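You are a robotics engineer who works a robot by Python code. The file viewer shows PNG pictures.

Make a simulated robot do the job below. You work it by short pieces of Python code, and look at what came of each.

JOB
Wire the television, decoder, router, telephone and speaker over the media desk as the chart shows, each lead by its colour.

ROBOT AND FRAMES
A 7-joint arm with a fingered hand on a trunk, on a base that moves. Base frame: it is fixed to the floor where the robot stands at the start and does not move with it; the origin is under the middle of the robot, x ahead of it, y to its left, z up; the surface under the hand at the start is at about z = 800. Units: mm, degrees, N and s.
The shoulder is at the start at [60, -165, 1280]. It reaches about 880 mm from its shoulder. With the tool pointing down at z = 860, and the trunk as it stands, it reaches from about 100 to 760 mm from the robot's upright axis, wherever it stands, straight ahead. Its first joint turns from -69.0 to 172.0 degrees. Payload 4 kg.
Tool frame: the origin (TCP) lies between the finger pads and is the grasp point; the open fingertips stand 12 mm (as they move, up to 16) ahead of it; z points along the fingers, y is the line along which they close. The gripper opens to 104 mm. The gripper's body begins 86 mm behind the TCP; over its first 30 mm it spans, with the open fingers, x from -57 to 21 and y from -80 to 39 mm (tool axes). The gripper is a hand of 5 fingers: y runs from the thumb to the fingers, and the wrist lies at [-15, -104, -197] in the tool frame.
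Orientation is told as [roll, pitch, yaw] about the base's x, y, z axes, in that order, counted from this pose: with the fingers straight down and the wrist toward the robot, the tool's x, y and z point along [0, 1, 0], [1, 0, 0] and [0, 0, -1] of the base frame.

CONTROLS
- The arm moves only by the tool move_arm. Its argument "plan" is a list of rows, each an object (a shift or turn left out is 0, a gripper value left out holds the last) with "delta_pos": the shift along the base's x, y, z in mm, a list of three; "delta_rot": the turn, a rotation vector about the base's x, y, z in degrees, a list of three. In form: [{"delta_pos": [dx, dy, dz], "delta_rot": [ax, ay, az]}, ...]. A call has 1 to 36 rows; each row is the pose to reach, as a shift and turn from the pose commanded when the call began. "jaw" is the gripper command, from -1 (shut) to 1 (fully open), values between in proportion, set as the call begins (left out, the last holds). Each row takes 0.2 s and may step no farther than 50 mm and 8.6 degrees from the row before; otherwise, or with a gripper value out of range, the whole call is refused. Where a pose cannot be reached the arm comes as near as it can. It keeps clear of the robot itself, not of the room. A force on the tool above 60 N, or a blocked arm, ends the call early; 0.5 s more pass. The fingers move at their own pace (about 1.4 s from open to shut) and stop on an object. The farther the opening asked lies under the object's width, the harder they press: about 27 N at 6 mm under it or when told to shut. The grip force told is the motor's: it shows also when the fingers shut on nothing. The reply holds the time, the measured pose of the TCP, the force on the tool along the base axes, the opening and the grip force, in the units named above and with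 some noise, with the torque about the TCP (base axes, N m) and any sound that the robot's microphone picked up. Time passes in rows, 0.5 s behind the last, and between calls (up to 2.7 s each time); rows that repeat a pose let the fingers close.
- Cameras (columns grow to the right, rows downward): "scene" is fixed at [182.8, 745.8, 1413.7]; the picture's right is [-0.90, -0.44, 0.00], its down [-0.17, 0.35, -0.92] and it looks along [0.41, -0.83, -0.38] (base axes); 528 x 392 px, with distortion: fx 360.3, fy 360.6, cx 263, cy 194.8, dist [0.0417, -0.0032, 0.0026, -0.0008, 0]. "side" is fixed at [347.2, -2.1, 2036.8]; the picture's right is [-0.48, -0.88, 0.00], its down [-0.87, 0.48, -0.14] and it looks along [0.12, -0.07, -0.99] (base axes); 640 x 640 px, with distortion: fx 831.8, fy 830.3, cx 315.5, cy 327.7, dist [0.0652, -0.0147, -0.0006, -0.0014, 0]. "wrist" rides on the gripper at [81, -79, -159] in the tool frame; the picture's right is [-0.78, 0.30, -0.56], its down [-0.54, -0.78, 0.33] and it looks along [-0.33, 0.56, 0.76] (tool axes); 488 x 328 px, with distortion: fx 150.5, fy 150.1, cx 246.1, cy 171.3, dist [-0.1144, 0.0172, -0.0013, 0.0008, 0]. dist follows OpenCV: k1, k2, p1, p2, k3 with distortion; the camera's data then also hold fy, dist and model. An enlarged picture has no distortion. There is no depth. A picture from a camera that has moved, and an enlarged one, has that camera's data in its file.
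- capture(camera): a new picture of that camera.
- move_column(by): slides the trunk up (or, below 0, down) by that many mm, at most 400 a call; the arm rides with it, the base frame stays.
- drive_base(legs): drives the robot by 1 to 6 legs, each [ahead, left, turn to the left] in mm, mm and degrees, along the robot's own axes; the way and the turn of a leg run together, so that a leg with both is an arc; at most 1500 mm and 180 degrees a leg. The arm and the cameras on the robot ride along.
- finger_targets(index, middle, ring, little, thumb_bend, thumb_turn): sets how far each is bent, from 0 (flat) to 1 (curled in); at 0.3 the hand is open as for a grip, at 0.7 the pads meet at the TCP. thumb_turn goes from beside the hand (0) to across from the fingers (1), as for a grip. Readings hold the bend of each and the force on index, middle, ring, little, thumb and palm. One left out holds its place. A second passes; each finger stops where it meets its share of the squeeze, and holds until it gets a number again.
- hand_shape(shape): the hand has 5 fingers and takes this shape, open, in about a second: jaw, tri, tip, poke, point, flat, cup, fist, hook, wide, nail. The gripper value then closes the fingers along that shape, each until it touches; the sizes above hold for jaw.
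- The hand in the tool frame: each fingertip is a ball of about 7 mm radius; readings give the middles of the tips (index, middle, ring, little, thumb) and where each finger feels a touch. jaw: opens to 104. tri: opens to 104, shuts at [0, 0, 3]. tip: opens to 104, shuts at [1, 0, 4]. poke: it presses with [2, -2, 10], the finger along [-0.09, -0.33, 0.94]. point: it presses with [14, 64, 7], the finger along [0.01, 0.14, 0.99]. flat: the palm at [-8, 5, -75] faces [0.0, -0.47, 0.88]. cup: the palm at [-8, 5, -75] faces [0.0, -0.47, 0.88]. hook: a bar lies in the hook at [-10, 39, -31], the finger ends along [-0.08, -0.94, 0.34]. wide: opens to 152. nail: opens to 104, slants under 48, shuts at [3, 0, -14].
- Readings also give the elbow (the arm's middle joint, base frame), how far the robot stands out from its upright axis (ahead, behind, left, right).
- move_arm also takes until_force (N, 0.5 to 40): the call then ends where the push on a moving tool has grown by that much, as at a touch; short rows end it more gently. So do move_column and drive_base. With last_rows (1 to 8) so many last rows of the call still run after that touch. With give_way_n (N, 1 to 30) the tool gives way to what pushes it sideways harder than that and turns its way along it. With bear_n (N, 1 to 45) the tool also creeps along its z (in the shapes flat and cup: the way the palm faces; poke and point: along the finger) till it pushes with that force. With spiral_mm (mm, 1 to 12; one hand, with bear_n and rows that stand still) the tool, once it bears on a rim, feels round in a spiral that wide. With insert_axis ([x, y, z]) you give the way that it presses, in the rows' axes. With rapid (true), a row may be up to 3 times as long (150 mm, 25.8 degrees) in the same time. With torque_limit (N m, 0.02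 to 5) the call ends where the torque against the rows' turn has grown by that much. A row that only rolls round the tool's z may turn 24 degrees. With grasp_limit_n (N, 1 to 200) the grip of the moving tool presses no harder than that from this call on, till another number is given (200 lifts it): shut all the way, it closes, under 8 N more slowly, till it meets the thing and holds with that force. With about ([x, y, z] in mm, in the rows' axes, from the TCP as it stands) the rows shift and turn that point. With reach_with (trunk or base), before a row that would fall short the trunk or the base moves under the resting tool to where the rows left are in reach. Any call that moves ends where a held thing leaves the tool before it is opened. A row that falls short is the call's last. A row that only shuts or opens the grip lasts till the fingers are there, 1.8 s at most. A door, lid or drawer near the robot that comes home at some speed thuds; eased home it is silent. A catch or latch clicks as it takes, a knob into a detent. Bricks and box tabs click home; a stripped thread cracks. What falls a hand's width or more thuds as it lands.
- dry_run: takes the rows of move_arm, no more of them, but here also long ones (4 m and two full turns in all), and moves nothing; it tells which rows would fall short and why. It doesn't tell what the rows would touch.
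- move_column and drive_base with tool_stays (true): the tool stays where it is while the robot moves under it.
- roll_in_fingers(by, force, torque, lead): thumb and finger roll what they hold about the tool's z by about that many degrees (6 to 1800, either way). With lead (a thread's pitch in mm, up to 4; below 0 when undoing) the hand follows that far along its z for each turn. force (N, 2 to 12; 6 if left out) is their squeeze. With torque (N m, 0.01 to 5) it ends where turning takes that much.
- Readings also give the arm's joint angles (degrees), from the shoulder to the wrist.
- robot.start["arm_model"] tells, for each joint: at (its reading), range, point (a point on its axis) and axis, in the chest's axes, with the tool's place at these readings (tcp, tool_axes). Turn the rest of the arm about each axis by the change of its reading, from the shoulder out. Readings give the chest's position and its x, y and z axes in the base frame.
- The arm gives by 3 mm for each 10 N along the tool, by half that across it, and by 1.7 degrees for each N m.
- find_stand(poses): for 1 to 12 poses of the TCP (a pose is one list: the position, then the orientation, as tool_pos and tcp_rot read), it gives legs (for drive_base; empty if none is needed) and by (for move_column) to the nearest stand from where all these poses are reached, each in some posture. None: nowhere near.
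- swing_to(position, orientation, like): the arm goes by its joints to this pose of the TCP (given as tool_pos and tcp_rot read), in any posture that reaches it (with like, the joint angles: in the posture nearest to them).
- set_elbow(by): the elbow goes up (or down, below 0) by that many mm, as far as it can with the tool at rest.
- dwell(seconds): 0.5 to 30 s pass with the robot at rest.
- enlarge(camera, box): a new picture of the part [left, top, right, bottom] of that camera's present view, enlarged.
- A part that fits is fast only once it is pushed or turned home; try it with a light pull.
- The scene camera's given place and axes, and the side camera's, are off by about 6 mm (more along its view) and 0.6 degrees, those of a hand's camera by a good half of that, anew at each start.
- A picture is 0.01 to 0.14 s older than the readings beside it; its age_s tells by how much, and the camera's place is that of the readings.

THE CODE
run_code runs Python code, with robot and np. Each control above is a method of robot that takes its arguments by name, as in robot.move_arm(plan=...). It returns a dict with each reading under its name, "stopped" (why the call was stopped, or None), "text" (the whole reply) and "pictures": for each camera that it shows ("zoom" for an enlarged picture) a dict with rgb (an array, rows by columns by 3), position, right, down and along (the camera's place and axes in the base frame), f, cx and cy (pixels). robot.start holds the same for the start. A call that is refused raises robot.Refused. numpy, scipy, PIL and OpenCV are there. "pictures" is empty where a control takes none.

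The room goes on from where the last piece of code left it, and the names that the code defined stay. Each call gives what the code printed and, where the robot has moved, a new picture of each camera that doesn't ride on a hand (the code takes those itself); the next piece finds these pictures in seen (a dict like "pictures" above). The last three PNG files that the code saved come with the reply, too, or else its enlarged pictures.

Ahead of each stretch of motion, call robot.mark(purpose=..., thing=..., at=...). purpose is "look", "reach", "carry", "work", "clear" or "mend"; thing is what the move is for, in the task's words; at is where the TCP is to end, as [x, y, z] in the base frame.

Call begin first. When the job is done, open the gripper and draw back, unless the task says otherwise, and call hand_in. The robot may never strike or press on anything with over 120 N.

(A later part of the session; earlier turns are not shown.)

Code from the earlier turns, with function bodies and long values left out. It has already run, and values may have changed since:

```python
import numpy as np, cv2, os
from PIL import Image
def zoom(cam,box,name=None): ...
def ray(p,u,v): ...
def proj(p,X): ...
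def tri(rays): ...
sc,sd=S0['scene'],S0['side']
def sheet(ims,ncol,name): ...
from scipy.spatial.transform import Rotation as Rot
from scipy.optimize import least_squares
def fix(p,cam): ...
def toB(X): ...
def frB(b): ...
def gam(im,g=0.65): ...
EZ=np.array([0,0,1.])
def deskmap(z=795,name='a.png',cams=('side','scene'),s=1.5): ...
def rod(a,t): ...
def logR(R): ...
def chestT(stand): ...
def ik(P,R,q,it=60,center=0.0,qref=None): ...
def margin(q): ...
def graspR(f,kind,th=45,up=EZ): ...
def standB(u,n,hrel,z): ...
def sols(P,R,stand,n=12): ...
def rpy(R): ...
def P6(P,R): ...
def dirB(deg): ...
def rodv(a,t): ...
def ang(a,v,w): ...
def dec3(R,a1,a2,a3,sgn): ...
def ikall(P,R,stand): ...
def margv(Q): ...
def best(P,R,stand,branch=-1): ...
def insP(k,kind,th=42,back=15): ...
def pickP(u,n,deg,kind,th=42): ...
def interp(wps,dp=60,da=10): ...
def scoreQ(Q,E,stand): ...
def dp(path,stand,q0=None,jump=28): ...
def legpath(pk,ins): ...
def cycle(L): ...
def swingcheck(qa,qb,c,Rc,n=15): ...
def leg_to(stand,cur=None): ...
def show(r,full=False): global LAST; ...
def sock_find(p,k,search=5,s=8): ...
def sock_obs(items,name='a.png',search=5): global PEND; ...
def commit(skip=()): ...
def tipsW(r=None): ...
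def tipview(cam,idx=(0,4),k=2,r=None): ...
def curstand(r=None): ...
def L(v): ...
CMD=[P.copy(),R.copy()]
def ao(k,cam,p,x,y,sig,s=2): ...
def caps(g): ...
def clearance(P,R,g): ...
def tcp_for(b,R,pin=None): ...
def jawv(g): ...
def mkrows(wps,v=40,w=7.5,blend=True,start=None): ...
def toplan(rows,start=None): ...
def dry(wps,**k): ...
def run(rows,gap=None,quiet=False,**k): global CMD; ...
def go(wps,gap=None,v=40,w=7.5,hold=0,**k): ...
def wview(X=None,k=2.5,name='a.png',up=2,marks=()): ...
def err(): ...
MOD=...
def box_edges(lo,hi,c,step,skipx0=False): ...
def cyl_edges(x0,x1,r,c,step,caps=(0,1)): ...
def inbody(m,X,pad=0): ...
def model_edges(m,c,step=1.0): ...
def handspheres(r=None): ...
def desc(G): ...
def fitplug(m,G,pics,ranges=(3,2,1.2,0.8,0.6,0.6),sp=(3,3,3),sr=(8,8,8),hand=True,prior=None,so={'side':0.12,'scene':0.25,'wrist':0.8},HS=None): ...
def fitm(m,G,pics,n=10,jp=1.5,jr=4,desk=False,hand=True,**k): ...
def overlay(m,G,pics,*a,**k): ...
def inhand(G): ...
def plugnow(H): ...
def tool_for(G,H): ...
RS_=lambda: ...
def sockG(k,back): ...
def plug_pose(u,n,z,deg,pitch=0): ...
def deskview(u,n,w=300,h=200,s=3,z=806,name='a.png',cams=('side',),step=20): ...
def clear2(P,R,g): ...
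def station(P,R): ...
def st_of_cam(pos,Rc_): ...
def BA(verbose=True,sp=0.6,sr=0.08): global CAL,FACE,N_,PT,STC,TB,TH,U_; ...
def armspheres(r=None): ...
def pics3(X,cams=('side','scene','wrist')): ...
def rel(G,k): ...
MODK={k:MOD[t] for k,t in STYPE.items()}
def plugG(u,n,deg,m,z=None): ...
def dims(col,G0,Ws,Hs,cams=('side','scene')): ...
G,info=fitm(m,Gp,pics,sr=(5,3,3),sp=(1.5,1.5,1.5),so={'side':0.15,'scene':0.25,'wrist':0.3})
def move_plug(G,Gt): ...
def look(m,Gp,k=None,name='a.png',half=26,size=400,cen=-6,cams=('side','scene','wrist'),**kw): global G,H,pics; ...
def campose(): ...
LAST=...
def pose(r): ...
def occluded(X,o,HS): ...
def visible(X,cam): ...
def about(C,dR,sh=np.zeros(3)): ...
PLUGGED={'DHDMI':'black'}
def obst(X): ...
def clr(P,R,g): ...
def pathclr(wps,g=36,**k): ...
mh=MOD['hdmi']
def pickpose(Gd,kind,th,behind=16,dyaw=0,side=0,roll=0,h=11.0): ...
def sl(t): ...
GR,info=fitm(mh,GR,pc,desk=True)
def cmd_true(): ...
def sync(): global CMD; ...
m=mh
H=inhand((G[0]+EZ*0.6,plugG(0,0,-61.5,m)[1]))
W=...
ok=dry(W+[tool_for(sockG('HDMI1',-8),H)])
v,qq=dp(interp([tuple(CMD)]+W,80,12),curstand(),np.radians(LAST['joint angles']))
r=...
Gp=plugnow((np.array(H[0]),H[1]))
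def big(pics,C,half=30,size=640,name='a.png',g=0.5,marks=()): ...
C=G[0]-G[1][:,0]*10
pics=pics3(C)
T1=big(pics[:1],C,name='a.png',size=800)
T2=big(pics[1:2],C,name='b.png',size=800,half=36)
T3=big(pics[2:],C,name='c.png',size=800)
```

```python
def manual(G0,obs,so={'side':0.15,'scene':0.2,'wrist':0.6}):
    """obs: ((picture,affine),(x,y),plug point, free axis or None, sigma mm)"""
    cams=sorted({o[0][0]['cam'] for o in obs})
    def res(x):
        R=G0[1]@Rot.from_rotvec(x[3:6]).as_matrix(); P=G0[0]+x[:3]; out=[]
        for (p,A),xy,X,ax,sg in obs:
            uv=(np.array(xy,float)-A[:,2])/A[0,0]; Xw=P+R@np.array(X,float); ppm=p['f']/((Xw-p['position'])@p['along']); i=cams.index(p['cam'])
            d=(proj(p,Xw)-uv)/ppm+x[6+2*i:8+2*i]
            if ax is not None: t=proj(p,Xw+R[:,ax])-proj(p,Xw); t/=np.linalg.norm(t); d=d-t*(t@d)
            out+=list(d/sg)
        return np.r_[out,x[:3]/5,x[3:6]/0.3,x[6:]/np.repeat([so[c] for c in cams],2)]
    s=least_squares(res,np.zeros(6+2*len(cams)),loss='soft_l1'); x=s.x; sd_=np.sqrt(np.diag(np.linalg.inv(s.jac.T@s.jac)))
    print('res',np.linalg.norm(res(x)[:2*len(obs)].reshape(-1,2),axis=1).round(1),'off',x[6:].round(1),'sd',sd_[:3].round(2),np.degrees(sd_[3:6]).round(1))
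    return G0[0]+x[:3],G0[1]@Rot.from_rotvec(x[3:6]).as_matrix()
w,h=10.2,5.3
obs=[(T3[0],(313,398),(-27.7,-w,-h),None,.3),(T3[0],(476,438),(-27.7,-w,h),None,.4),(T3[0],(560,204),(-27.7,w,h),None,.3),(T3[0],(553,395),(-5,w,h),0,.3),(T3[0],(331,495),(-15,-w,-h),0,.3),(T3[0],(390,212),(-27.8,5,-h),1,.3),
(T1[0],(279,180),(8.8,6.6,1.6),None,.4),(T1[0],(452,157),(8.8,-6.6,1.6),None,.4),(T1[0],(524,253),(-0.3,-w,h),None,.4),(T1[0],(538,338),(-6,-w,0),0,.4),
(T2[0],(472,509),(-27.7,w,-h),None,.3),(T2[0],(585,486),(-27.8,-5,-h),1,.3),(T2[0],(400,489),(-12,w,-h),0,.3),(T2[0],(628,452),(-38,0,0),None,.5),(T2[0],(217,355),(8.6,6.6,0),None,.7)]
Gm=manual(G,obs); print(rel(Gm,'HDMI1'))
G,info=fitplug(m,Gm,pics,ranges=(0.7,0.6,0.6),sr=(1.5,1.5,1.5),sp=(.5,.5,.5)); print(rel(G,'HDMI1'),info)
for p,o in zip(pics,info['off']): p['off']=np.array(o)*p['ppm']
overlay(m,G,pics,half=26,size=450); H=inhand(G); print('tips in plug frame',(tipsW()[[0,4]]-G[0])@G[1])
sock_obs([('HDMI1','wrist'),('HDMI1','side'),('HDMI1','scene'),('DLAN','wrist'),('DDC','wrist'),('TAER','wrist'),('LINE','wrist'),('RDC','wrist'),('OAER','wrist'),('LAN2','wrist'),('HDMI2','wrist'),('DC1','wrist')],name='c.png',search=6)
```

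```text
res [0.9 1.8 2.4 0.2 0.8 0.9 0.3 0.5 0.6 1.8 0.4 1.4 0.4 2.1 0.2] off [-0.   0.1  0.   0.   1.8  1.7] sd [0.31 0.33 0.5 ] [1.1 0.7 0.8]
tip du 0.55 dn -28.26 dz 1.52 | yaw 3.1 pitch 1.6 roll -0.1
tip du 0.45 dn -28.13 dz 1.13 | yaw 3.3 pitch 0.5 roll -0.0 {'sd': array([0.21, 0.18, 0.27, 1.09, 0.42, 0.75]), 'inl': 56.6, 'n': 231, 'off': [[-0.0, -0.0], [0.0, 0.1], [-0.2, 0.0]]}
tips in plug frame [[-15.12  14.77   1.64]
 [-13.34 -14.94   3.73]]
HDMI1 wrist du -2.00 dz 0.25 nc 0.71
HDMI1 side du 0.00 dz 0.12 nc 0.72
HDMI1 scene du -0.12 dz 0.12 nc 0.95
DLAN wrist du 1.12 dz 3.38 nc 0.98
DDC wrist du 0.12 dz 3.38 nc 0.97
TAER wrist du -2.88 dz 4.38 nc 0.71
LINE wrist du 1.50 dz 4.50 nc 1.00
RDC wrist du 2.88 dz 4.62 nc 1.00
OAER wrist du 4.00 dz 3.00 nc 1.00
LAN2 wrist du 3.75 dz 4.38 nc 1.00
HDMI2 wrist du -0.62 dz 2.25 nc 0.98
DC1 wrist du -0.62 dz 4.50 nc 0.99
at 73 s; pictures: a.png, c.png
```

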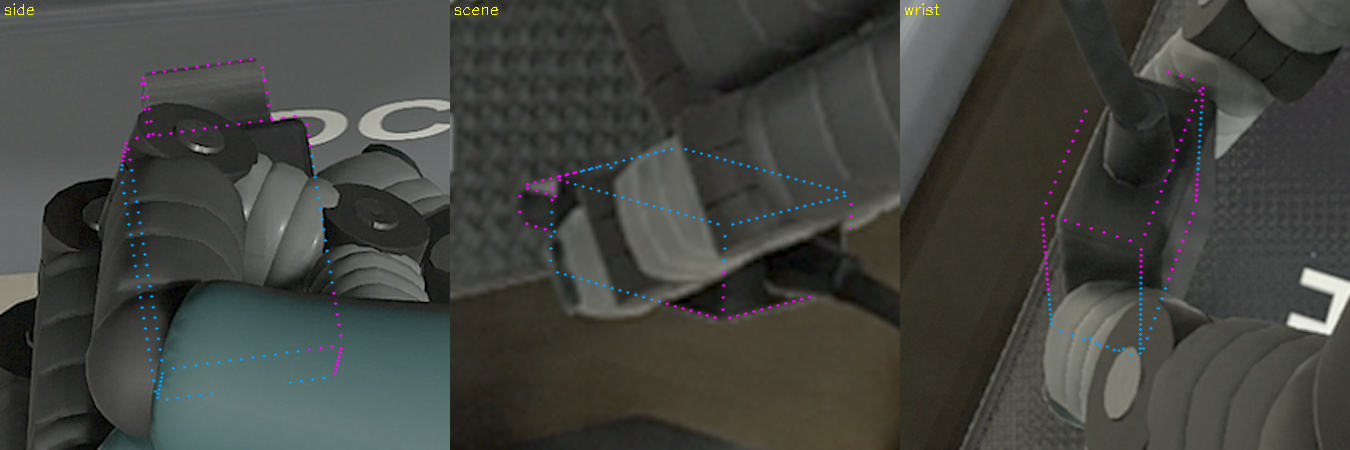

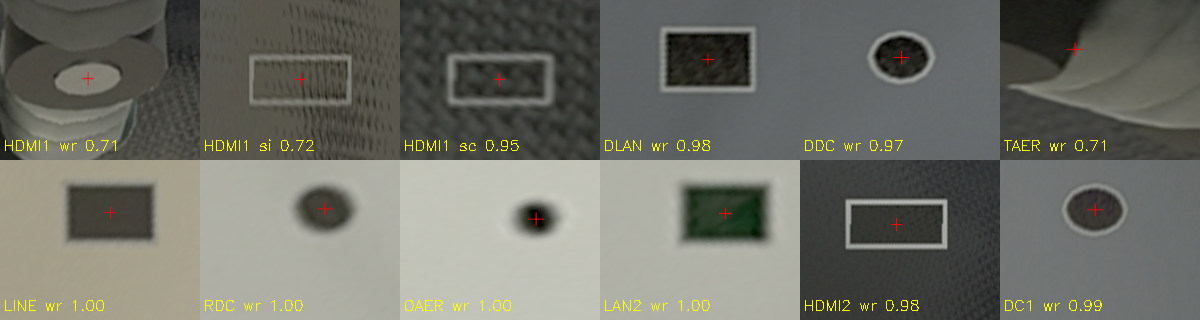

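```python
commit(skip=(0,1,2,5))
BA()
pics=pics3(C); T1=big(pics[:1],C,name='x.png',size=800); T2=big(pics[1:2],C,name='x.png',size=800,half=36); T3=big(pics[2:],C,name='x.png',size=800)
# same picked pixels, with the new camera poses
def refix(T): p,A=T; q=fix(p['raw'],p['cam']); q['raw']=p['raw']; q['cam']=p['cam']; return q,A
obs2=[(refix(o[0]),)+o[1:] for o in obs]
Gm=manual(G,obs2); print(rel(Gm,'HDMI1'))
G,info=fitplug(m,Gm,pics,ranges=(0.9,0.7,0.6,0.6),sr=(1.5,1.5,1.5),sp=(.5,.5,.5)); print(rel(G,'HDMI1'),info)
for p,o in zip(pics,info['off']): p['off']=np.array(o)*p['ppm']
overlay(m,G,pics,half=26,size=450); H=inhand(G); print('tips in plug frame',(tipsW()[[0,4]]-G[0])@G[1])
```

```text
scene [ 0.12 -1.45 -3.98] [-0.01 -0.52 -0.29] +- [1.26 1.15 1.38] [0.05 0.07 0.05]
side [-2.29  2.29  4.98] [ 0.09  0.04 -0.01] +- [0.95 0.68 1.37] [0.03 0.05 0.06]
wrist [-4.03 -4.21  1.48] [0.26 0.37 0.13] +- [0.47 0.46 0.63] [0.05 0.05 0.06]
heading -23.79897289813287 face [ 688.42  889.83 1014.75 1134.67] [0.54 0.71 0.62 0.59] tip bias [ 0.48  0.46 -0.07] [0.5  0.44 0.72]
{'WAN': -458.7, 'LAN1': -383.9, 'LAN2': -308.8, 'RDC': -228.8, 'LINE': -128.8, 'DC1': 86.2, 'DC2': 166.4, 'HUSB': 246.6, 'NET': -438.8, 'OAER': -338.8, 'DHDMI': -193.8, 'DLAN': -103.8, 'DDC': -13.8, 'SIN': 131.3, 'SUSB': 226.4, 'TAER': -133.8, 'HDMI1': -43.8, 'HDMI2': 36.3, 'AUDIO': 166.4}
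  station [ -71. -171. 1316.] [ 1.46  0.76 -0.68] [0.   0.01 0.  ]
  station [-576. -261. 1316.] [-0.25  0.25 -0.1 ] [-0.02 -0.   -0.01]
  station [-359. -166.  924.] [-0.55 -0.14  0.18] [0.02 0.01 0.02]
  station [-194.  -44. 1021.] [-0.17 -0.08  0.79] [-0.01  0.05 -0.02]
  station [ -44.  -53. 1140.] [ 0.15 -0.53 -0.15] [ 0.05 -0.    0.03]
cost 27.6 rms 0.594689134226337 [('HUSB', 'wrist', 3.1), ('t0', 'scene', 1.2), ('t0', 'wrist', 1.2), ('LINE', 'wrist', 1.1), ('RDC', 'wrist', 1.1), ('i0', 'scene', 1.0)]
res [1.1 1.9 1.9 0.2 0.7 1.2 0.3 0.5 0.7 1.7 0.5 1.1 0.3 2.3 0.3] off [-0.   0.  -0.   0.   0.2  0.9] sd [0.29 0.31 0.43] [1.1 0.7 0.7]
tip du 0.55 dn -28.17 dz 1.39 | yaw 3.2 pitch 1.7 roll 0.2
tip du 0.39 dn -28.13 dz 1.90 | yaw 3.1 pitch 2.2 roll 0.4 {'sd': array([0.2 , 0.19, 0.3 , 0.71, 0.47, 0.79]), 'inl': 74.1, 'n': 242, 'off': [[-0.0, 0.0], [-0.0, -0.2], [-0.2, -0.2]]}
tips in plug frame [[-15.02  14.27  -0.11]
 [-13.08 -15.42   2.16]]
at 73 s; pictures: x.png, a.png
```

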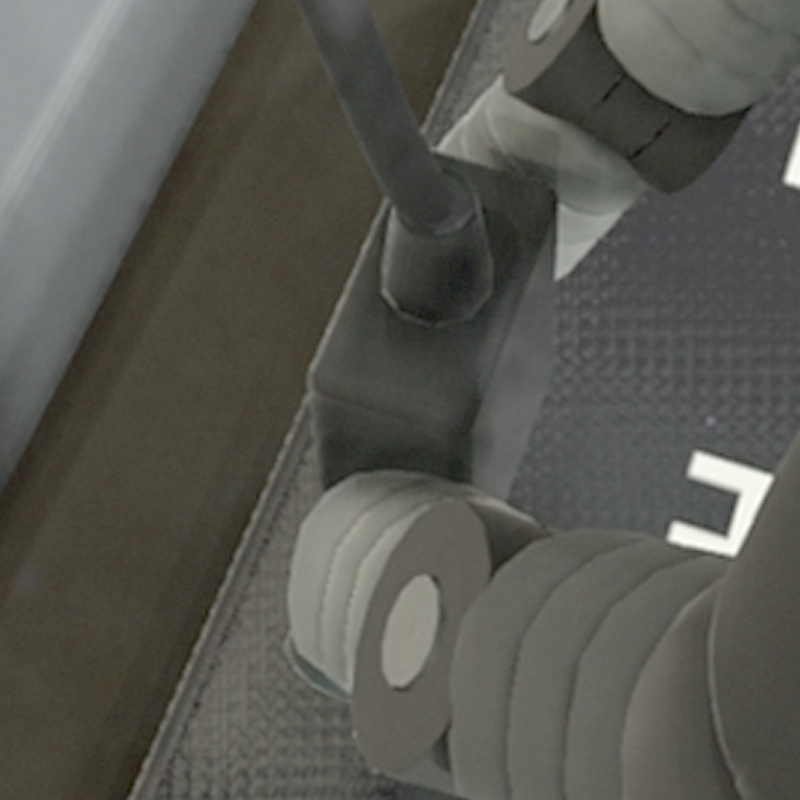

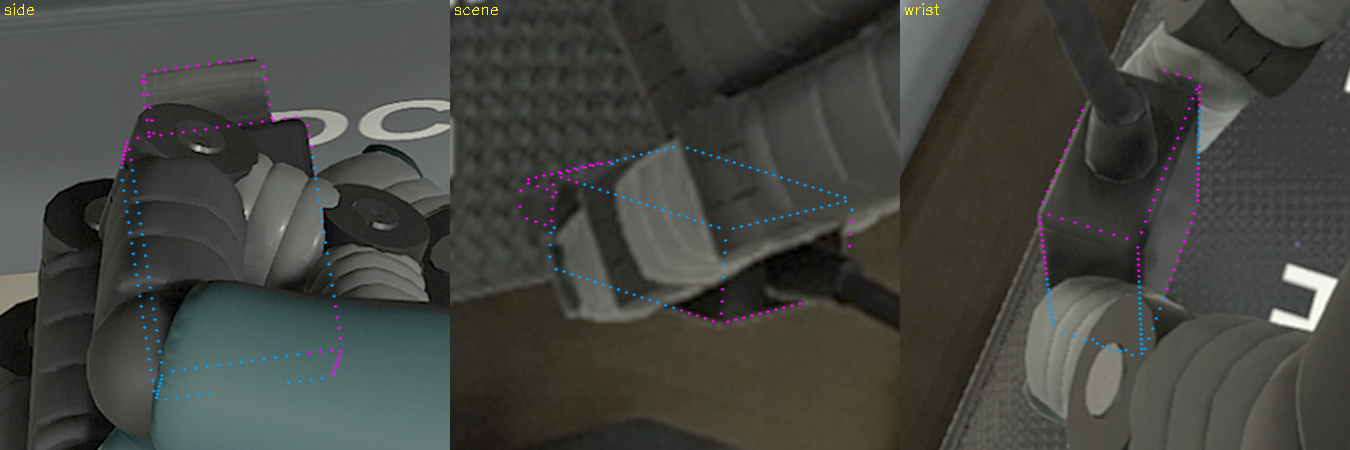

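```python
DESK=800.0
def aim(k,gap,yaw=0,du=0,dz=0,pitch=0):
    R=rod(EZ,np.radians(yaw))@rod(U_,np.radians(pitch))@RS_(); return PT[k]-N_*gap+U_*du+EZ*dz-R[:,0]*MODK[k]['l'],R
Gm=(G[0]-EZ*0.2,G[1]); Hb=H
r=go([move_plug(Gm,aim('HDMI1',4,yaw=2))],v=7,w=2,hold=2,gap=0,grasp_limit_n=25); print(r['finger forces'],r['fingertips'][0],r['fingertips'][4])
look(m,plugnow(H),'HDMI1',sr=(1.5,2,2),sp=(1,1,1),jp=0.7,jr=2,size=450); print(H[0]-Hb[0],np.degrees(logR(Hb[1].T@H[1])))
```

```text
(off by [-0.6   0.81 -1.43] 0.5 deg)
t 74.6 stop: None | B [ -47.   -30.  1138.2] F(u,n,z) [0.2 0.8 0.7] gap 13.5 grip 11.1 q [-46, 54, 82, 86, 105, -75, -114] elb [  42. -459. 1152.]
   > mean force: [-0.2, 0.13, 0.01]
   > touch: [[1.1, 7.6, 4.0], -, -, -, [0.8, -13.8, 2.9]]
   > joints allow a turn about the tool's z of: [360.0, -100.0]
[11.9, 0.0, 0.0, 0.1, 11.9, 0.0] [0.9, 12.2, 4.0] [0.9, -17.8, 3.6]
tip du -0.39 dn -4.52 dz -0.66 | yaw 2.1 pitch -1.1 roll 0.7 {'sd': array([0.26, 0.25, 0.28, 0.66, 0.42, 0.86]), 'inl': 69.3, 'n': 177, 'off': [[0.0, 0.0], [0.0, 0.0], [0.3, 0.3]], 'next': [68.8, 62.8, 61.4]}
[ 0.2  -1.54 -0.92] [ 1.    1.17 -0.22]
at 75 s; pictures: scene, side, a.png
```

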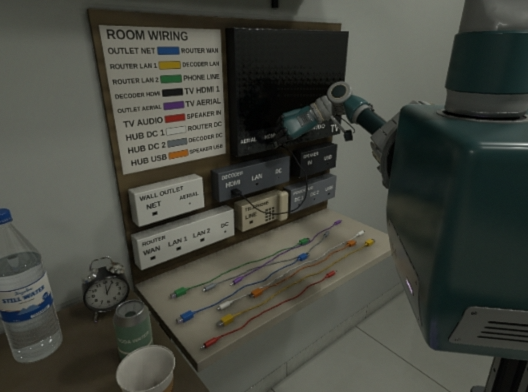

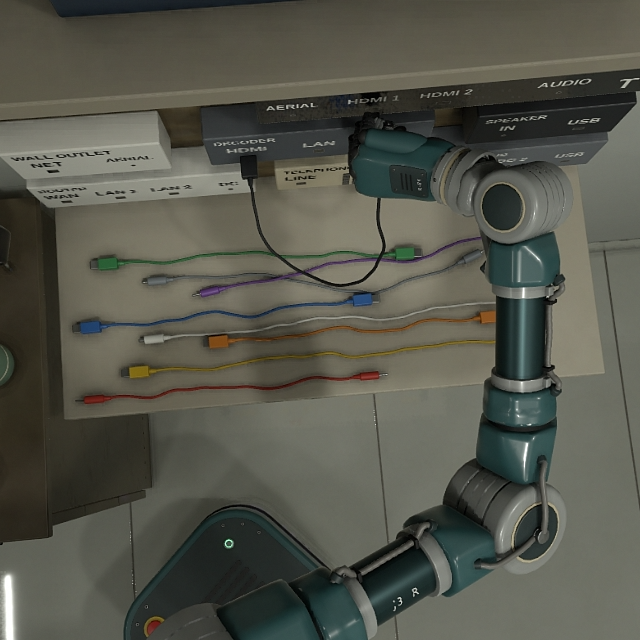

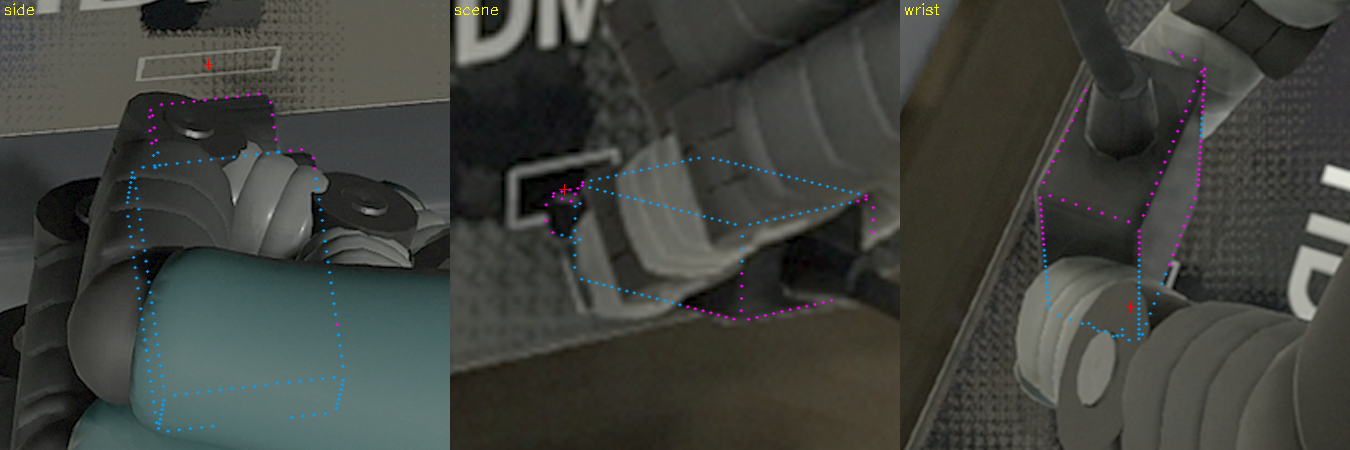

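```python
robot.mark(purpose='work',thing='black plug into TV HDMI 1',at=L(tool_for(sockG('HDMI1',0),H)[0]))
_run=run
def run(rows,gap=None,**k):
    global CMD
    P0,R0_=CMD; r=_run(rows,gap,**k)
    if r['stopped'] and 'until_force' in k:   # the commanded pose lies on the rows' line
        Pm=pose(r)[0]; W=[(P0,R0_)]+rows; bst=None
        for (A,Ra_),(B,Rb_) in zip(W[:-1],W[1:]):
            d=B-A; s=np.clip((Pm-A)@d/max(d@d,1e-9),0,1); e=np.linalg.norm(A+s*d-Pm)
            if bst is None or e<bst[0]-1e-6: bst=(e,A+s*d,Rb_)
        CMD=[bst[1],bst[2]]
    return r
P,R=CMD; c=U_*0.3+EZ*0.6
rows=[(P+N_*1.2*i+c*min(i/2,1),R) for i in range(1,9)]
r=run(rows,until_force=4); print(r['fingertips'][0],r['fingertips'][4])
look(m,plugnow(H),'HDMI1',sr=(2,3,3),sp=(2,1,1),jp=1,jr=2,size=450)
```

```text
(resynced, off by 2.0 mm 0.5 deg)
t 77.3 stop: stopped in row 8: the force on the tool changed by as much as was asked; the commanded pose now lies on the row's line, as far along as the tool got | B [ -46.   -22.9 1139.1] F(u,n,z) [ 0.1 -2.4  0. ] gap 11.2 grip 25.2 q [-46, 55, 82, 84, 105, -75, -115] elb [  42. -451. 1153.]
   > touch: [[1.0, 9.0, 4.7], -, -, -, [0.6, -13.0, 2.7]]
   > joints allow a turn about the tool's z of: [360.0, -100.0]
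   > stopped in row 8: the force on the tool changed by as much as was asked; the commanded pose now lies on the row's line, as far along as the tool got
[0.9, 12.2, 4.0] [0.5, -17.3, 3.1]
tip du 0.16 dn 3.71 dz -0.12 | yaw 1.4 pitch 0.1 roll 0.4 {'sd': array([0.44, 0.32, 0.3 , 0.75, 0.47, 0.96]), 'inl': 63.2, 'n': 140, 'off': [[-0.0, 0.0], [-0.0, -0.0], [-0.3, -0.0]], 'next': [63.2, 62.8, 62.6]}
at 77 s; pictures: scene, side, a.png
```

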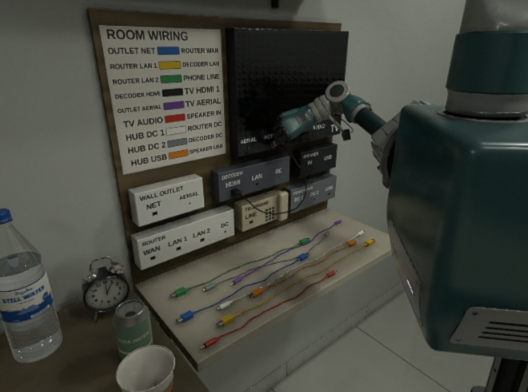

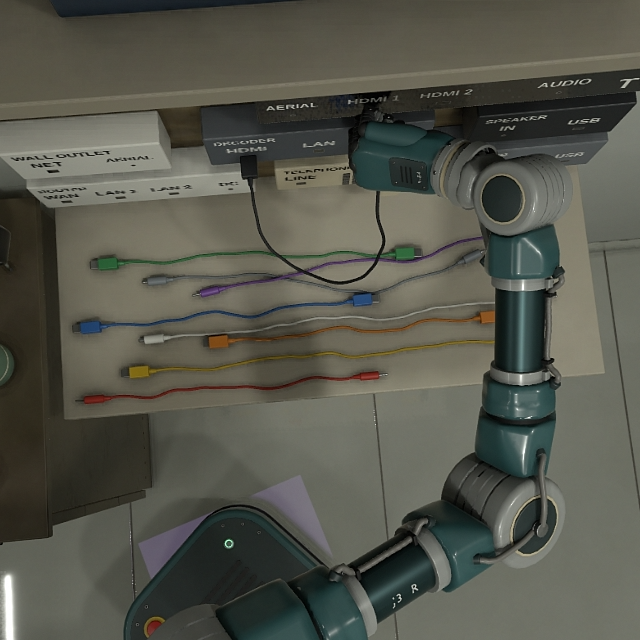

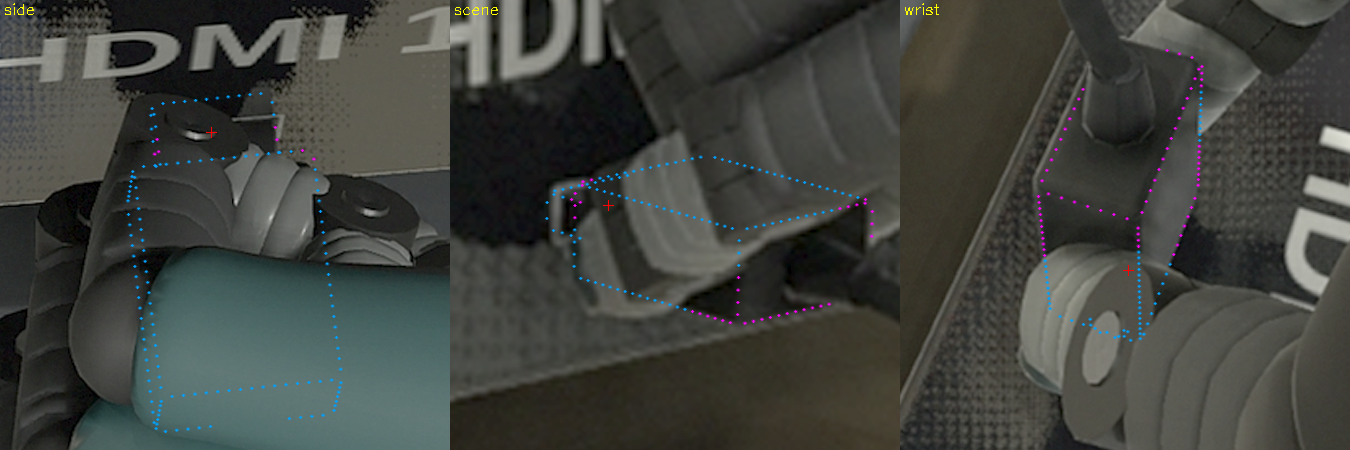

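```python
P,R=CMD
r=run([(P+N_*1.3*i,R) for i in range(1,13)],until_force=17); print(r['fingertips'][0],r['fingertips'][4])
look(m,sockG('HDMI1',0.5),'HDMI1',sr=(2,2,2),sp=(2,0.7,0.7),jp=1,jr=1,size=450)
```

```text
(off by [ 0.41 -7.6  -0.03] 0.6 deg)
t 80.2 stop: None | B [ -45.7  -14.9 1140.2] F(u,n,z) [  0.4 -17.4   0.3] gap 11.4 grip 25.0 q [-44, 57, 80, 81, 105, -75, -115] elb [  39. -440. 1159.]
   > touch: [[1.0, 9.1, 3.8], -, -, -, [1.9, -12.8, 2.9]]
   > joints allow a turn about the tool's z of: [80.0, -100.0]
   > heard: snap
[0.9, 12.2, 4.0] [1.3, -17.4, 2.1]
tip du 0.10 dn 9.46 dz 0.21 | yaw 0.6 pitch -0.2 roll 1.6 {'sd': array([0.53, 0.52, 0.36, 0.8 , 0.74, 1.13]), 'inl': 55.1, 'n': 137, 'off': [[0.0, 0.0], [-0.0, -0.0], [-0.1, 0.0]], 'next': [55.1, 55.0, 54.7]}
at 80 s; pictures: scene, side, a.png
```

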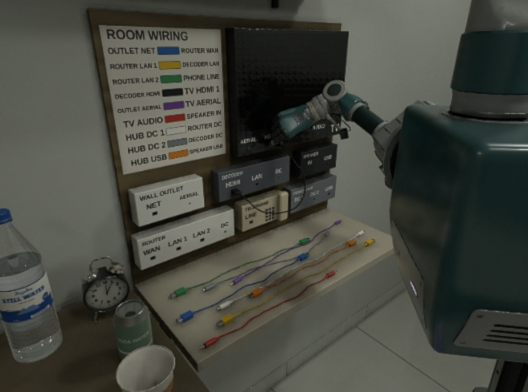

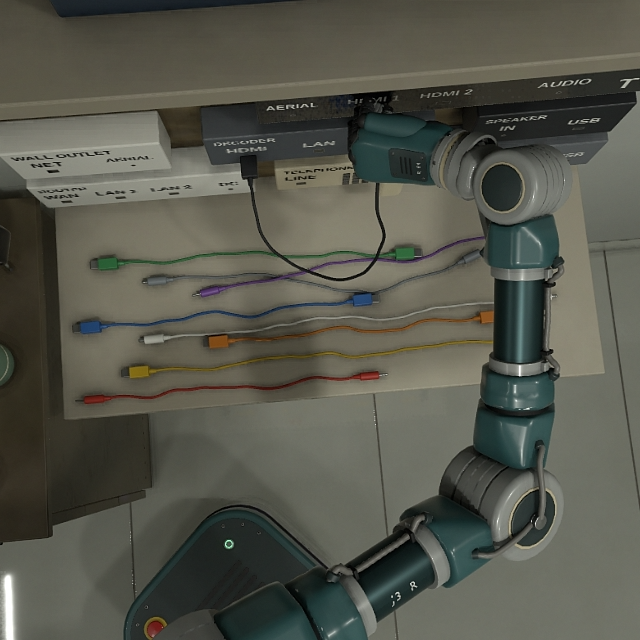

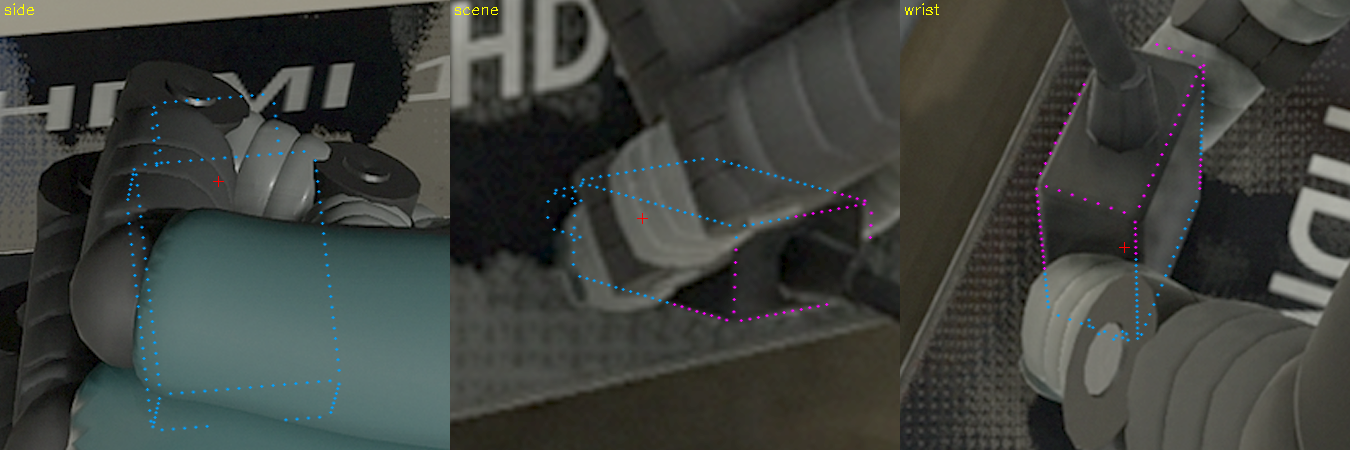

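```python
def pull(k,col,F=3.5):
    P,R=CMD; e=max((P-pose(LAST)[0])@N_,0); Fp=max(-np.array(LAST['contact_force'])@N_,0)
    robot.mark(purpose='work',thing='%s plug in %s, light pull'%(col,LABEL[k]),at=L(P-N_*(e+3)))
    s=list(np.linspace(0,e,max(2,int(e/2.5)+2))[1:])+[e+0.9*i for i in range(1,6)]
    return run([(P-N_*d,R) for d in s],until_force=float(min(Fp+F,40)))
LABEL={'NET':'OUTLET NET','OAER':'OUTLET AERIAL','WAN':'ROUTER WAN','LAN1':'ROUTER LAN 1','LAN2':'ROUTER LAN 2','RDC':'ROUTER DC','DHDMI':'DECODER HDMI','DLAN':'DECODER LAN','DDC':'DECODER DC','LINE':'PHONE LINE','TAER':'TV AERIAL','HDMI1':'TV HDMI 1','AUDIO':'TV AUDIO','SIN':'SPEAKER IN','SUSB':'SPEAKER USB','DC1':'HUB DC 1','DC2':'HUB DC 2','HUSB':'HUB USB'}
r=pull('HDMI1','black'); PLUGGED['HDMI1']='black'
look(m,sockG('HDMI1',0),'HDMI1',sr=(2,2,2),sp=(2,0.7,0.7),jp=1,jr=1,size=350)
deskmap(z=805,name='b.png',cams=('side',))
p=zoom('scene',[190,110,370,290]); Image.fromarray(cv2.resize(gam(p['rgb']),None,fx=2,fy=2,interpolation=cv2.INTER_CUBIC)).save('c.png')
```

```text
(off by [ 0.8   2.38 -2.23] 0.2 deg)
t 82.2 stop: None | B [ -45.3  -17.  1138. ] F(u,n,z) [ 2.2  2.8 -1.8] gap 11.5 grip 24.9 q [-45, 56, 81, 83, 104, -75, -114] elb [  43. -447. 1154.]
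   > touch: [[1.3, 9.0, 4.3], -, -, -, [-1.4, -13.2, 2.7]]
   > joints allow a turn about the tool's z of: [360.0, -100.0]
tip du -0.10 dn 10.31 dz 0.16 | yaw 0.6 pitch 0.1 roll 0.6 {'sd': array([0.46, 0.51, 0.38, 0.83, 0.7 , 1.28]), 'inl': 45.0, 'n': 107, 'off': [[0.0, 0.0], [-0.0, -0.0], [-0.1, -0.0]], 'next': [43.5, 43.5, 43.5]}
at 82 s; pictures: scene, side, a.png, b.png, c.png
```

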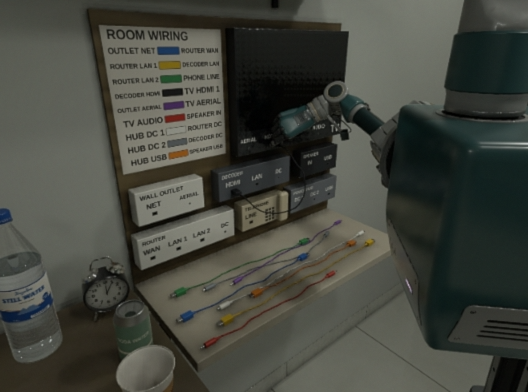

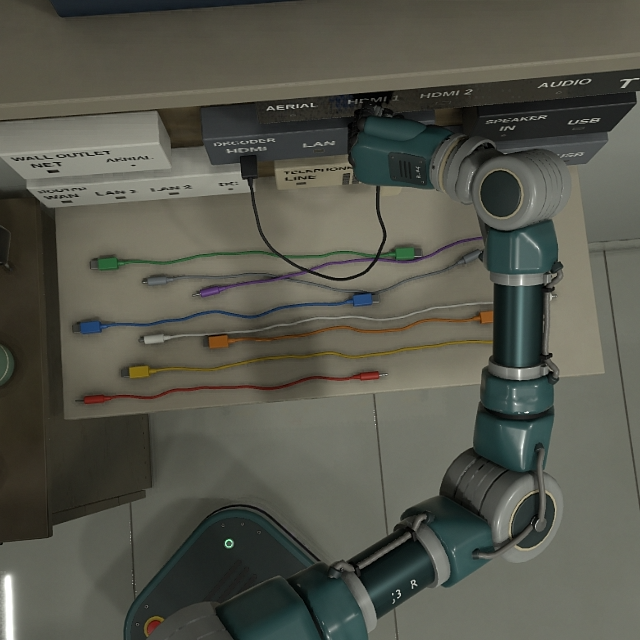

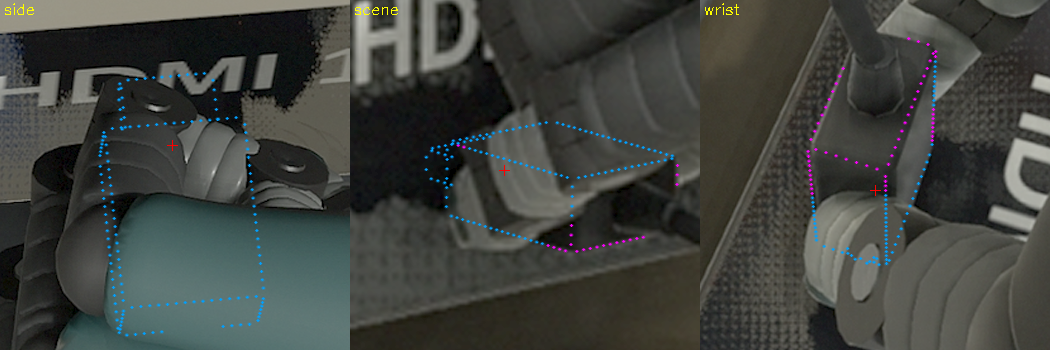

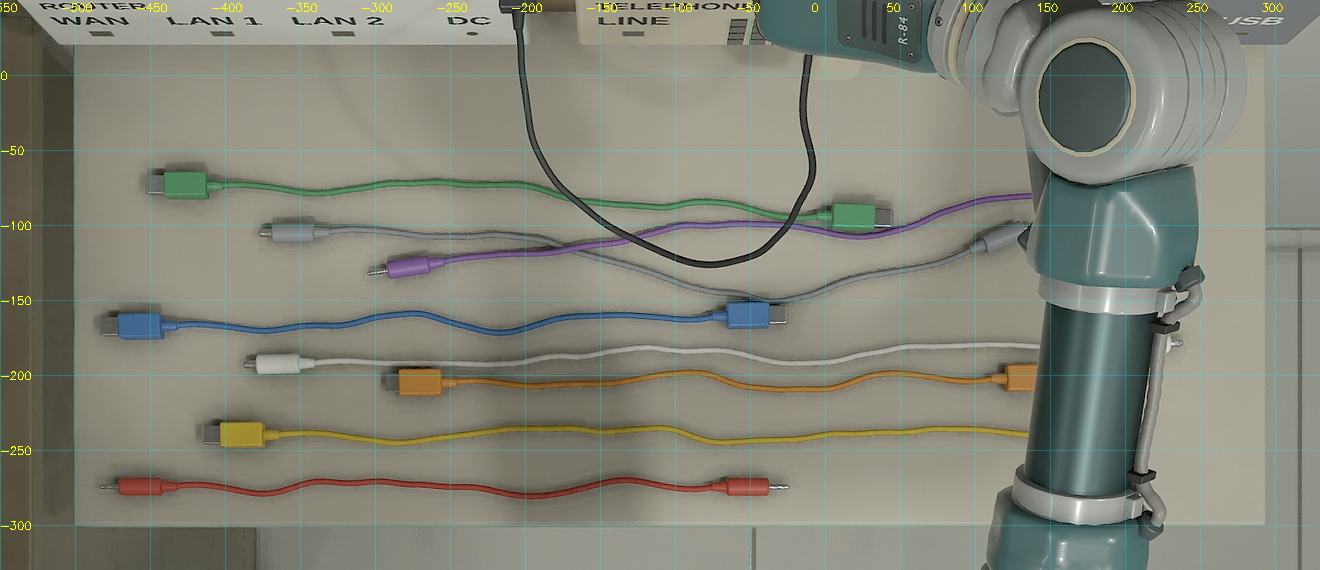

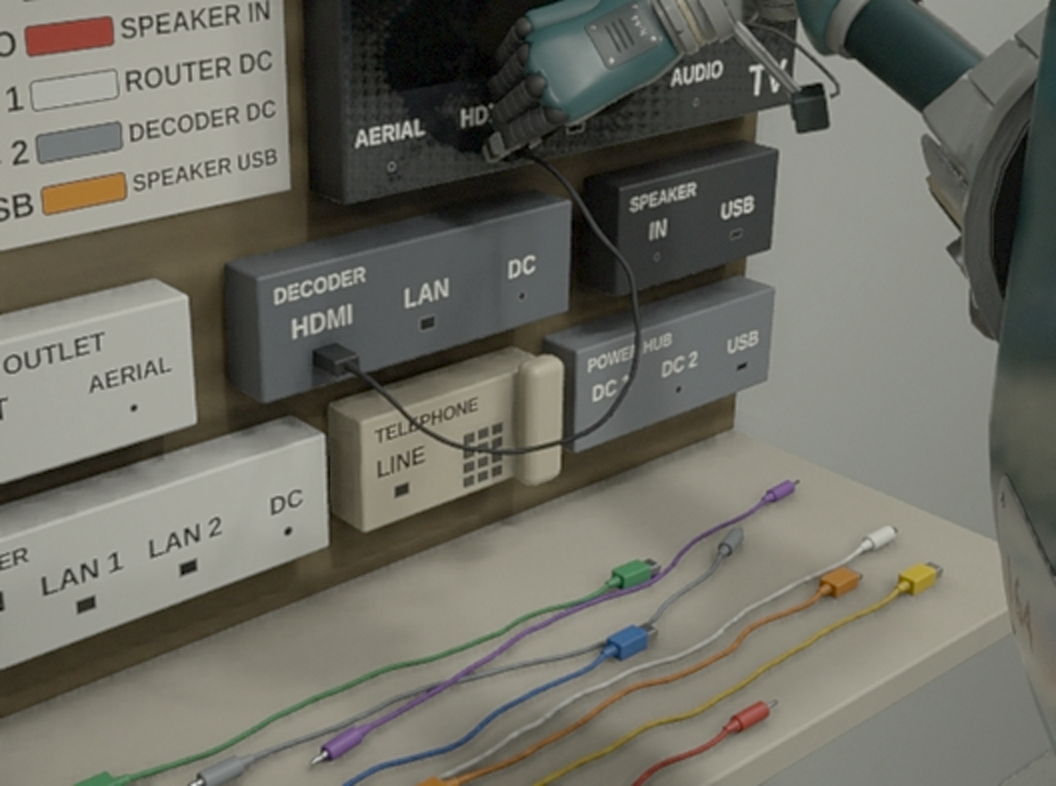

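```python
scf,sdf=fix(sc,'scene'),fix(sd,'side')
def trace(psc,pts_sc,psd,pts_sd):
    """cord in 3-D from two polylines (scene, side)"""
    def dens(P): P=np.array(P,float); t=np.linspace(0,len(P)-1,len(P)*12); return np.c_[np.interp(t,range(len(P)),P[:,0]),np.interp(t,range(len(P)),P[:,1])]
    B=dens(pts_sd); out=[]
    for i,a in enumerate(pts_sc):
        c=[tri([ray(psc,*a),ray(psd,*b)]) for b in B]; e=np.array([x[1][0] for x in c])+25*np.abs(np.linspace(0,1,len(B))-i/(len(pts_sc)-1)); out.append(toB(c[e.argmin()][0]))
    return np.array(out)
pp=fix(p,'scene')
CORD={'black':trace(pp,[(x/2,y/2) for x,y in[(358,368),(400,410),(445,440),(500,452),(570,440),(620,400),(637,340),(628,270),(590,220),(545,165)]],sdf,[(252,180),(255,205),(262,237),(285,260),(312,274),(345,278),(370,262),(384,232),(379,200),(378,160)])}
print(CORD['black'].round())
mp=MOD['aer']; GR=plugG(219,-74,-85.2,mp); pc=pics3(GR[0]-GR[1][:,0]*10,('side','scene')); print([p['cam'] for p in pc])
PK=pickpose(GR,'B',38,behind=16,h=10); print(clr(*PK,24))
HV=(PK[0]+EZ*22,PK[1]); Ra=CMD[1]; rv=logR(HV[1]@Ra.T)
W0=[(CMD[0]-N_*30+EZ*24,Ra)]
W=[(frB([60,-100,1130]),sl(0.2)),(frB([190,-110,960]),sl(0.75)),(HV[0]+EZ*25-N_*8,HV[1]),HV]
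print(pathclr(W0+W,24)); dry(W0+W+[PK])
v,qq=dp(interp([tuple(CMD)]+W0+W+[PK],80,12),curstand(),np.radians(LAST['joint angles'])); print(v,qq[-1].round())
```

```text
[[-191.  -36. 1014.]
 [-188.  -77.  997.]
 [-176. -109.  984.]
 [-151. -134.  976.]
 [-109. -155.  980.]
 [ -56. -147.  991.]
 [ -54. -156. 1037.]
 [ -42. -135. 1077.]
 [ -43.  -99. 1103.]
 [ -44.  -58. 1132.]]
['scene']
(37.1, 3, 7.4)
[1.8, 2.7, 17.6, 51.4, 76.2, 81.1, 80.6, 80.3, 80.3, 80.5, 81.0, 77.8, 67.8, 56.0, 44.2, 36.6, 33.2]
17 rows: every row is in reach
29.021016108626647 [ 13.  29.  98.  55.   4. -24. -89.]
at 82 s; pictures: scene, side, 414_zoom.png
```

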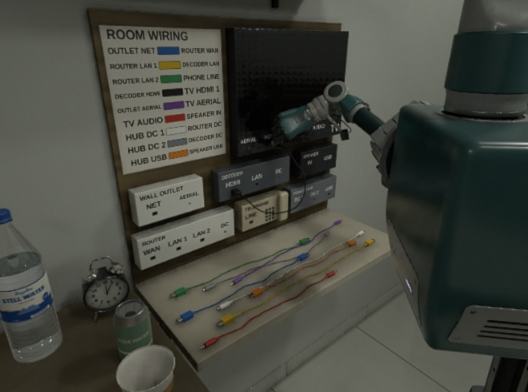

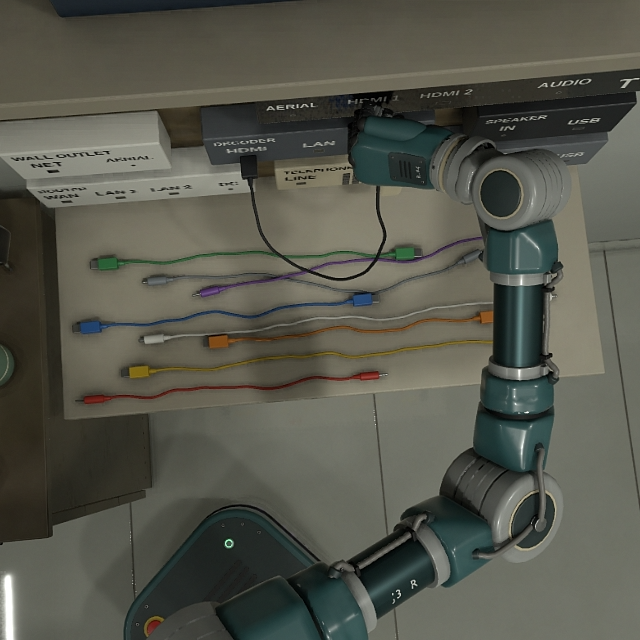

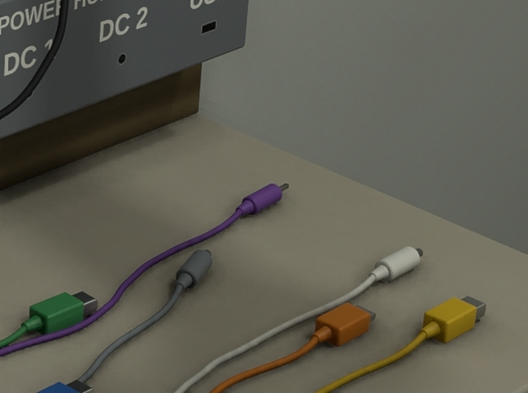

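```python
def dens3(P,n=6): P=np.array(P,float); t=np.linspace(0,len(P)-1,(len(P)-1)*n+1); return np.stack([np.interp(t,range(len(P)),P[:,i]) for i in range(3)],1)
def cordclr(P,R,g=24,skip=()):
    C=caps(g); X=toB(P+C[:,:3]@R.T); o={}
    for k,c in CORD.items():
        if k in skip: continue
        d=np.linalg.norm(X[:,None]-dens3(c)[None],axis=2).min(1)-C[:,3]-2; o[k]=(round(float(d.min())),int(d.argmin()//6))
    return o
def pathcord(wps,g=24,skip=(),**k):
    rows=mkrows(wps,**k); A=[cordclr(P,R,g,skip) for P,R in rows]; return {c:[a[c][0] for a in A] for c in A[0]}
print(pathcord(W0+W))
def release(col,k,W0,gap):
    robot.mark(purpose='clear',thing='%s plug in %s'%(col,LABEL[k]),at=L(W0[-1][0]))
    r=run([tuple(CMD)]*2+mkrows(W0,v=14),gap=gap); sync(); return r
release('black','HDMI1',W0,31)
robot.mark(purpose='reach',thing='purple lead, right plug',at=L(PK[0]))
r=go(W,gap=23,w=7.5); print(r['fingertips'][0],r['fingertips'][4])
m=mp; pc=pics3(GR[0]-GR[1][:,0]*10); GR,info=fitm(m,GR,pc,desk=True); print(desc(GR),info); overlay(m,GR,pc,half=40,marks=list(tipsW()[[0,4]]))
```

```text
{'black': [27, 10, 20, 44, 65, 73, 82, 86, 96, 113, 129, 138, 123, 111, 101, 98, 99]}
   (off by [-0.51 -0.33 -1.73] 0.2 deg)
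t 84.8 stop: None | B [ -46.6  -49.7 1162.5] F(u,n,z) [ 0.5 -0.2  0.6] gap 31.2 grip 0.0 q [-46, 53, 87, 90, 104, -78, -110] elb [  46. -466. 1149.]
   > joints allow a turn about the tool's z of: [360.0, -100.0]
   (off by [ 2.1  -0.74 -0.03] 0.5 deg)
t 89.0 stop: None | B [216.4 -75.1 834.7] F(u,n,z) [-0.4  0.6  0.1] gap 23.7 grip 0.0 q [-5, 28, 78, 63, 0, -30, -53] elb [-112. -453.  993.]
   > joints allow a turn about the tool's z of: [90.0, -80.0]
[0.2, 18.3, 4.7] [0.1, -18.8, 3.2]
centre [218.8 -74.6 805.9] front [232.7 -73.2 805.8] dir -84.4 pitch -0.3 roll 0.0 {'sd': array([0.21, 0.16, 0.23, 0.7 , 0.38, 0.4 ]), 'inl': 194.5, 'n': 303, 'off': [[0.0, -0.0], [0.0, 0.1], [-0.5, 0.1]], 'next': [194.4, 194.3, 193.1]}
at 89 s; pictures: scene, side, a.png
```

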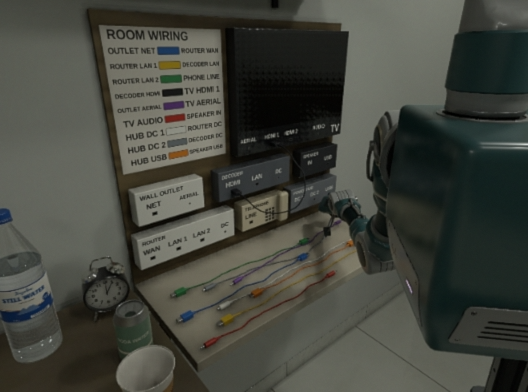

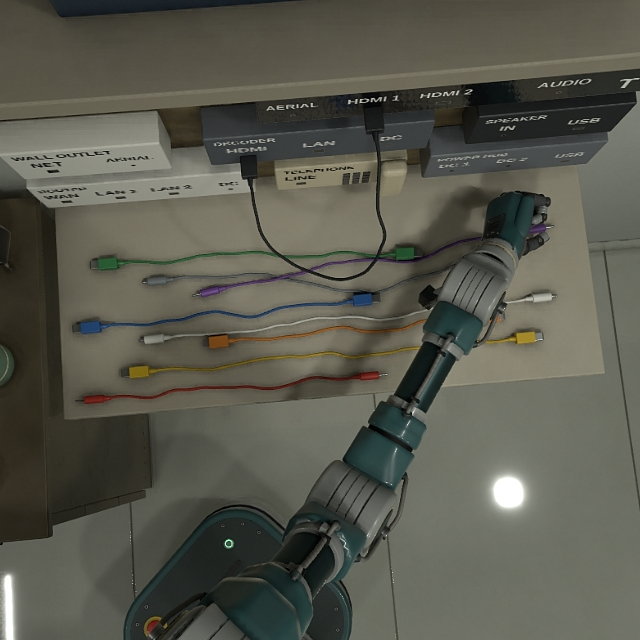

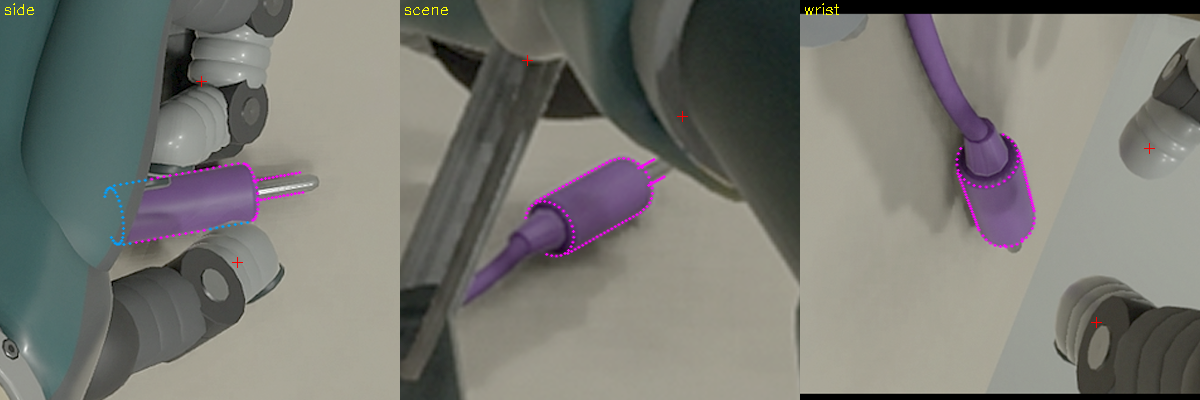

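```python
def descend(PK,F=2.5,pre=()):
    e=pose(LAST)[0]-CMD[0]; e=np.where(np.abs(e)>0.7,e*0.5,0); e[2]=0
    W=list(pre)+[(PK[0]-e+EZ*3.5,PK[1])]; r=run(mkrows(W,v=8,w=3)); P,R=CMD
    r=run([(P-EZ*1.0*i,R) for i in range(1,11)],until_force=F); print(r['finger forces'],toB(tipsW()[[0,4]]).round(1).tolist()); return r
PK=pickpose(GR,'B',38,behind=16,h=10,roll=0.5)
r=descend(PK); print('tips in plug frame',(tipsW()[[0,4]]-GR[0])@GR[1])
r=run([tuple(CMD)]*4,gap=0,grasp_limit_n=8); print(r['finger forces'],r['fingertips'][0],r['fingertips'][4])
look(m,GR,None,half=28,cen=-10,sr=(0.1,5,6),sp=(1.5,2,2),n=12)
print('tips in plug frame',(tipsW()[[0,4]]-G[0])@G[1])
```

```text
(off by [ 1.9  -0.49 -0.33] 0.1 deg)
t 90.1 stop: None | B [215.  -75.1 815.9] F(u,n,z) [-0.1  0.1  0.8] gap 23.7 grip 0.0 q [-5, 29, 77, 59, -1, -26, -52] elb [-110. -454.  992.]
   > joints allow a turn about the tool's z of: [80.0, -70.0]
   (resynced, off by 4.9 mm 0.1 deg)
t 92.6 stop: stopped in row 10: the force on the tool changed by as much as was asked; the commanded pose now lies on the row's line, as far along as the tool got | B [214.6 -74.2 810.9] F(u,n,z) [ 0.8 -1.3  1. ] gap 24.2 grip 0.0 q [-4, 29, 77, 58, -1, -25, -52] elb [-111. -453.  991.]
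   > touch: [[2.9, 19.8, 12.0], -, -, -, -]
   > joints allow a turn about the tool's z of: [80.0, -70.0]
   > stopped in row 10: the force on the tool changed by as much as was asked; the commanded pose now lies on the row's line, as far along as the tool got
[1.1, 0.1, 0.0, 0.1, 0.1, 0.0] [[216.4, -55.7, 807.7], [219.2, -94.5, 808.8]]
tips in plug frame [[-14.6   19.04   1.8 ]
 [-15.53 -19.85   2.94]]
t 94.7 stop: None | B [214.  -74.1 811.4] F(u,n,z) [0.7 0.5 2.9] gap 9.5 grip 8.6 q [-4, 29, 77, 58, -1, -25, -52] elb [-113. -450.  993.]
   > mean force: [0.8, -0.37, 2.43]
   > touch: [[2.4, 7.1, 5.8], -, -, -, [0.8, -7.0, 2.2]]
   > joints allow a turn about the tool's z of: [80.0, -70.0]
[9.1, 0.0, 0.0, 0.0, 6.3, 0.0] [1.5, 8.9, 4.5] [-0.3, -12.1, 2.0]
centre [218.3 -74.  805.5] front [232.3 -72.8 805.4] dir -84.8 pitch -0.4 roll -0.0 {'sd': array([0.27, 0.23, 0.57, 0.1 , 0.73, 0.57]), 'inl': 86.0, 'n': 161, 'off': [[-0.0, 0.0], [0.0, 0.0]], 'next': [83.7, 79.6, 79.5]}
tips in plug frame [[-15.75   9.2    1.82]
 [-16.49 -11.78   4.95]]
at 95 s; pictures: scene, side, a.png
```

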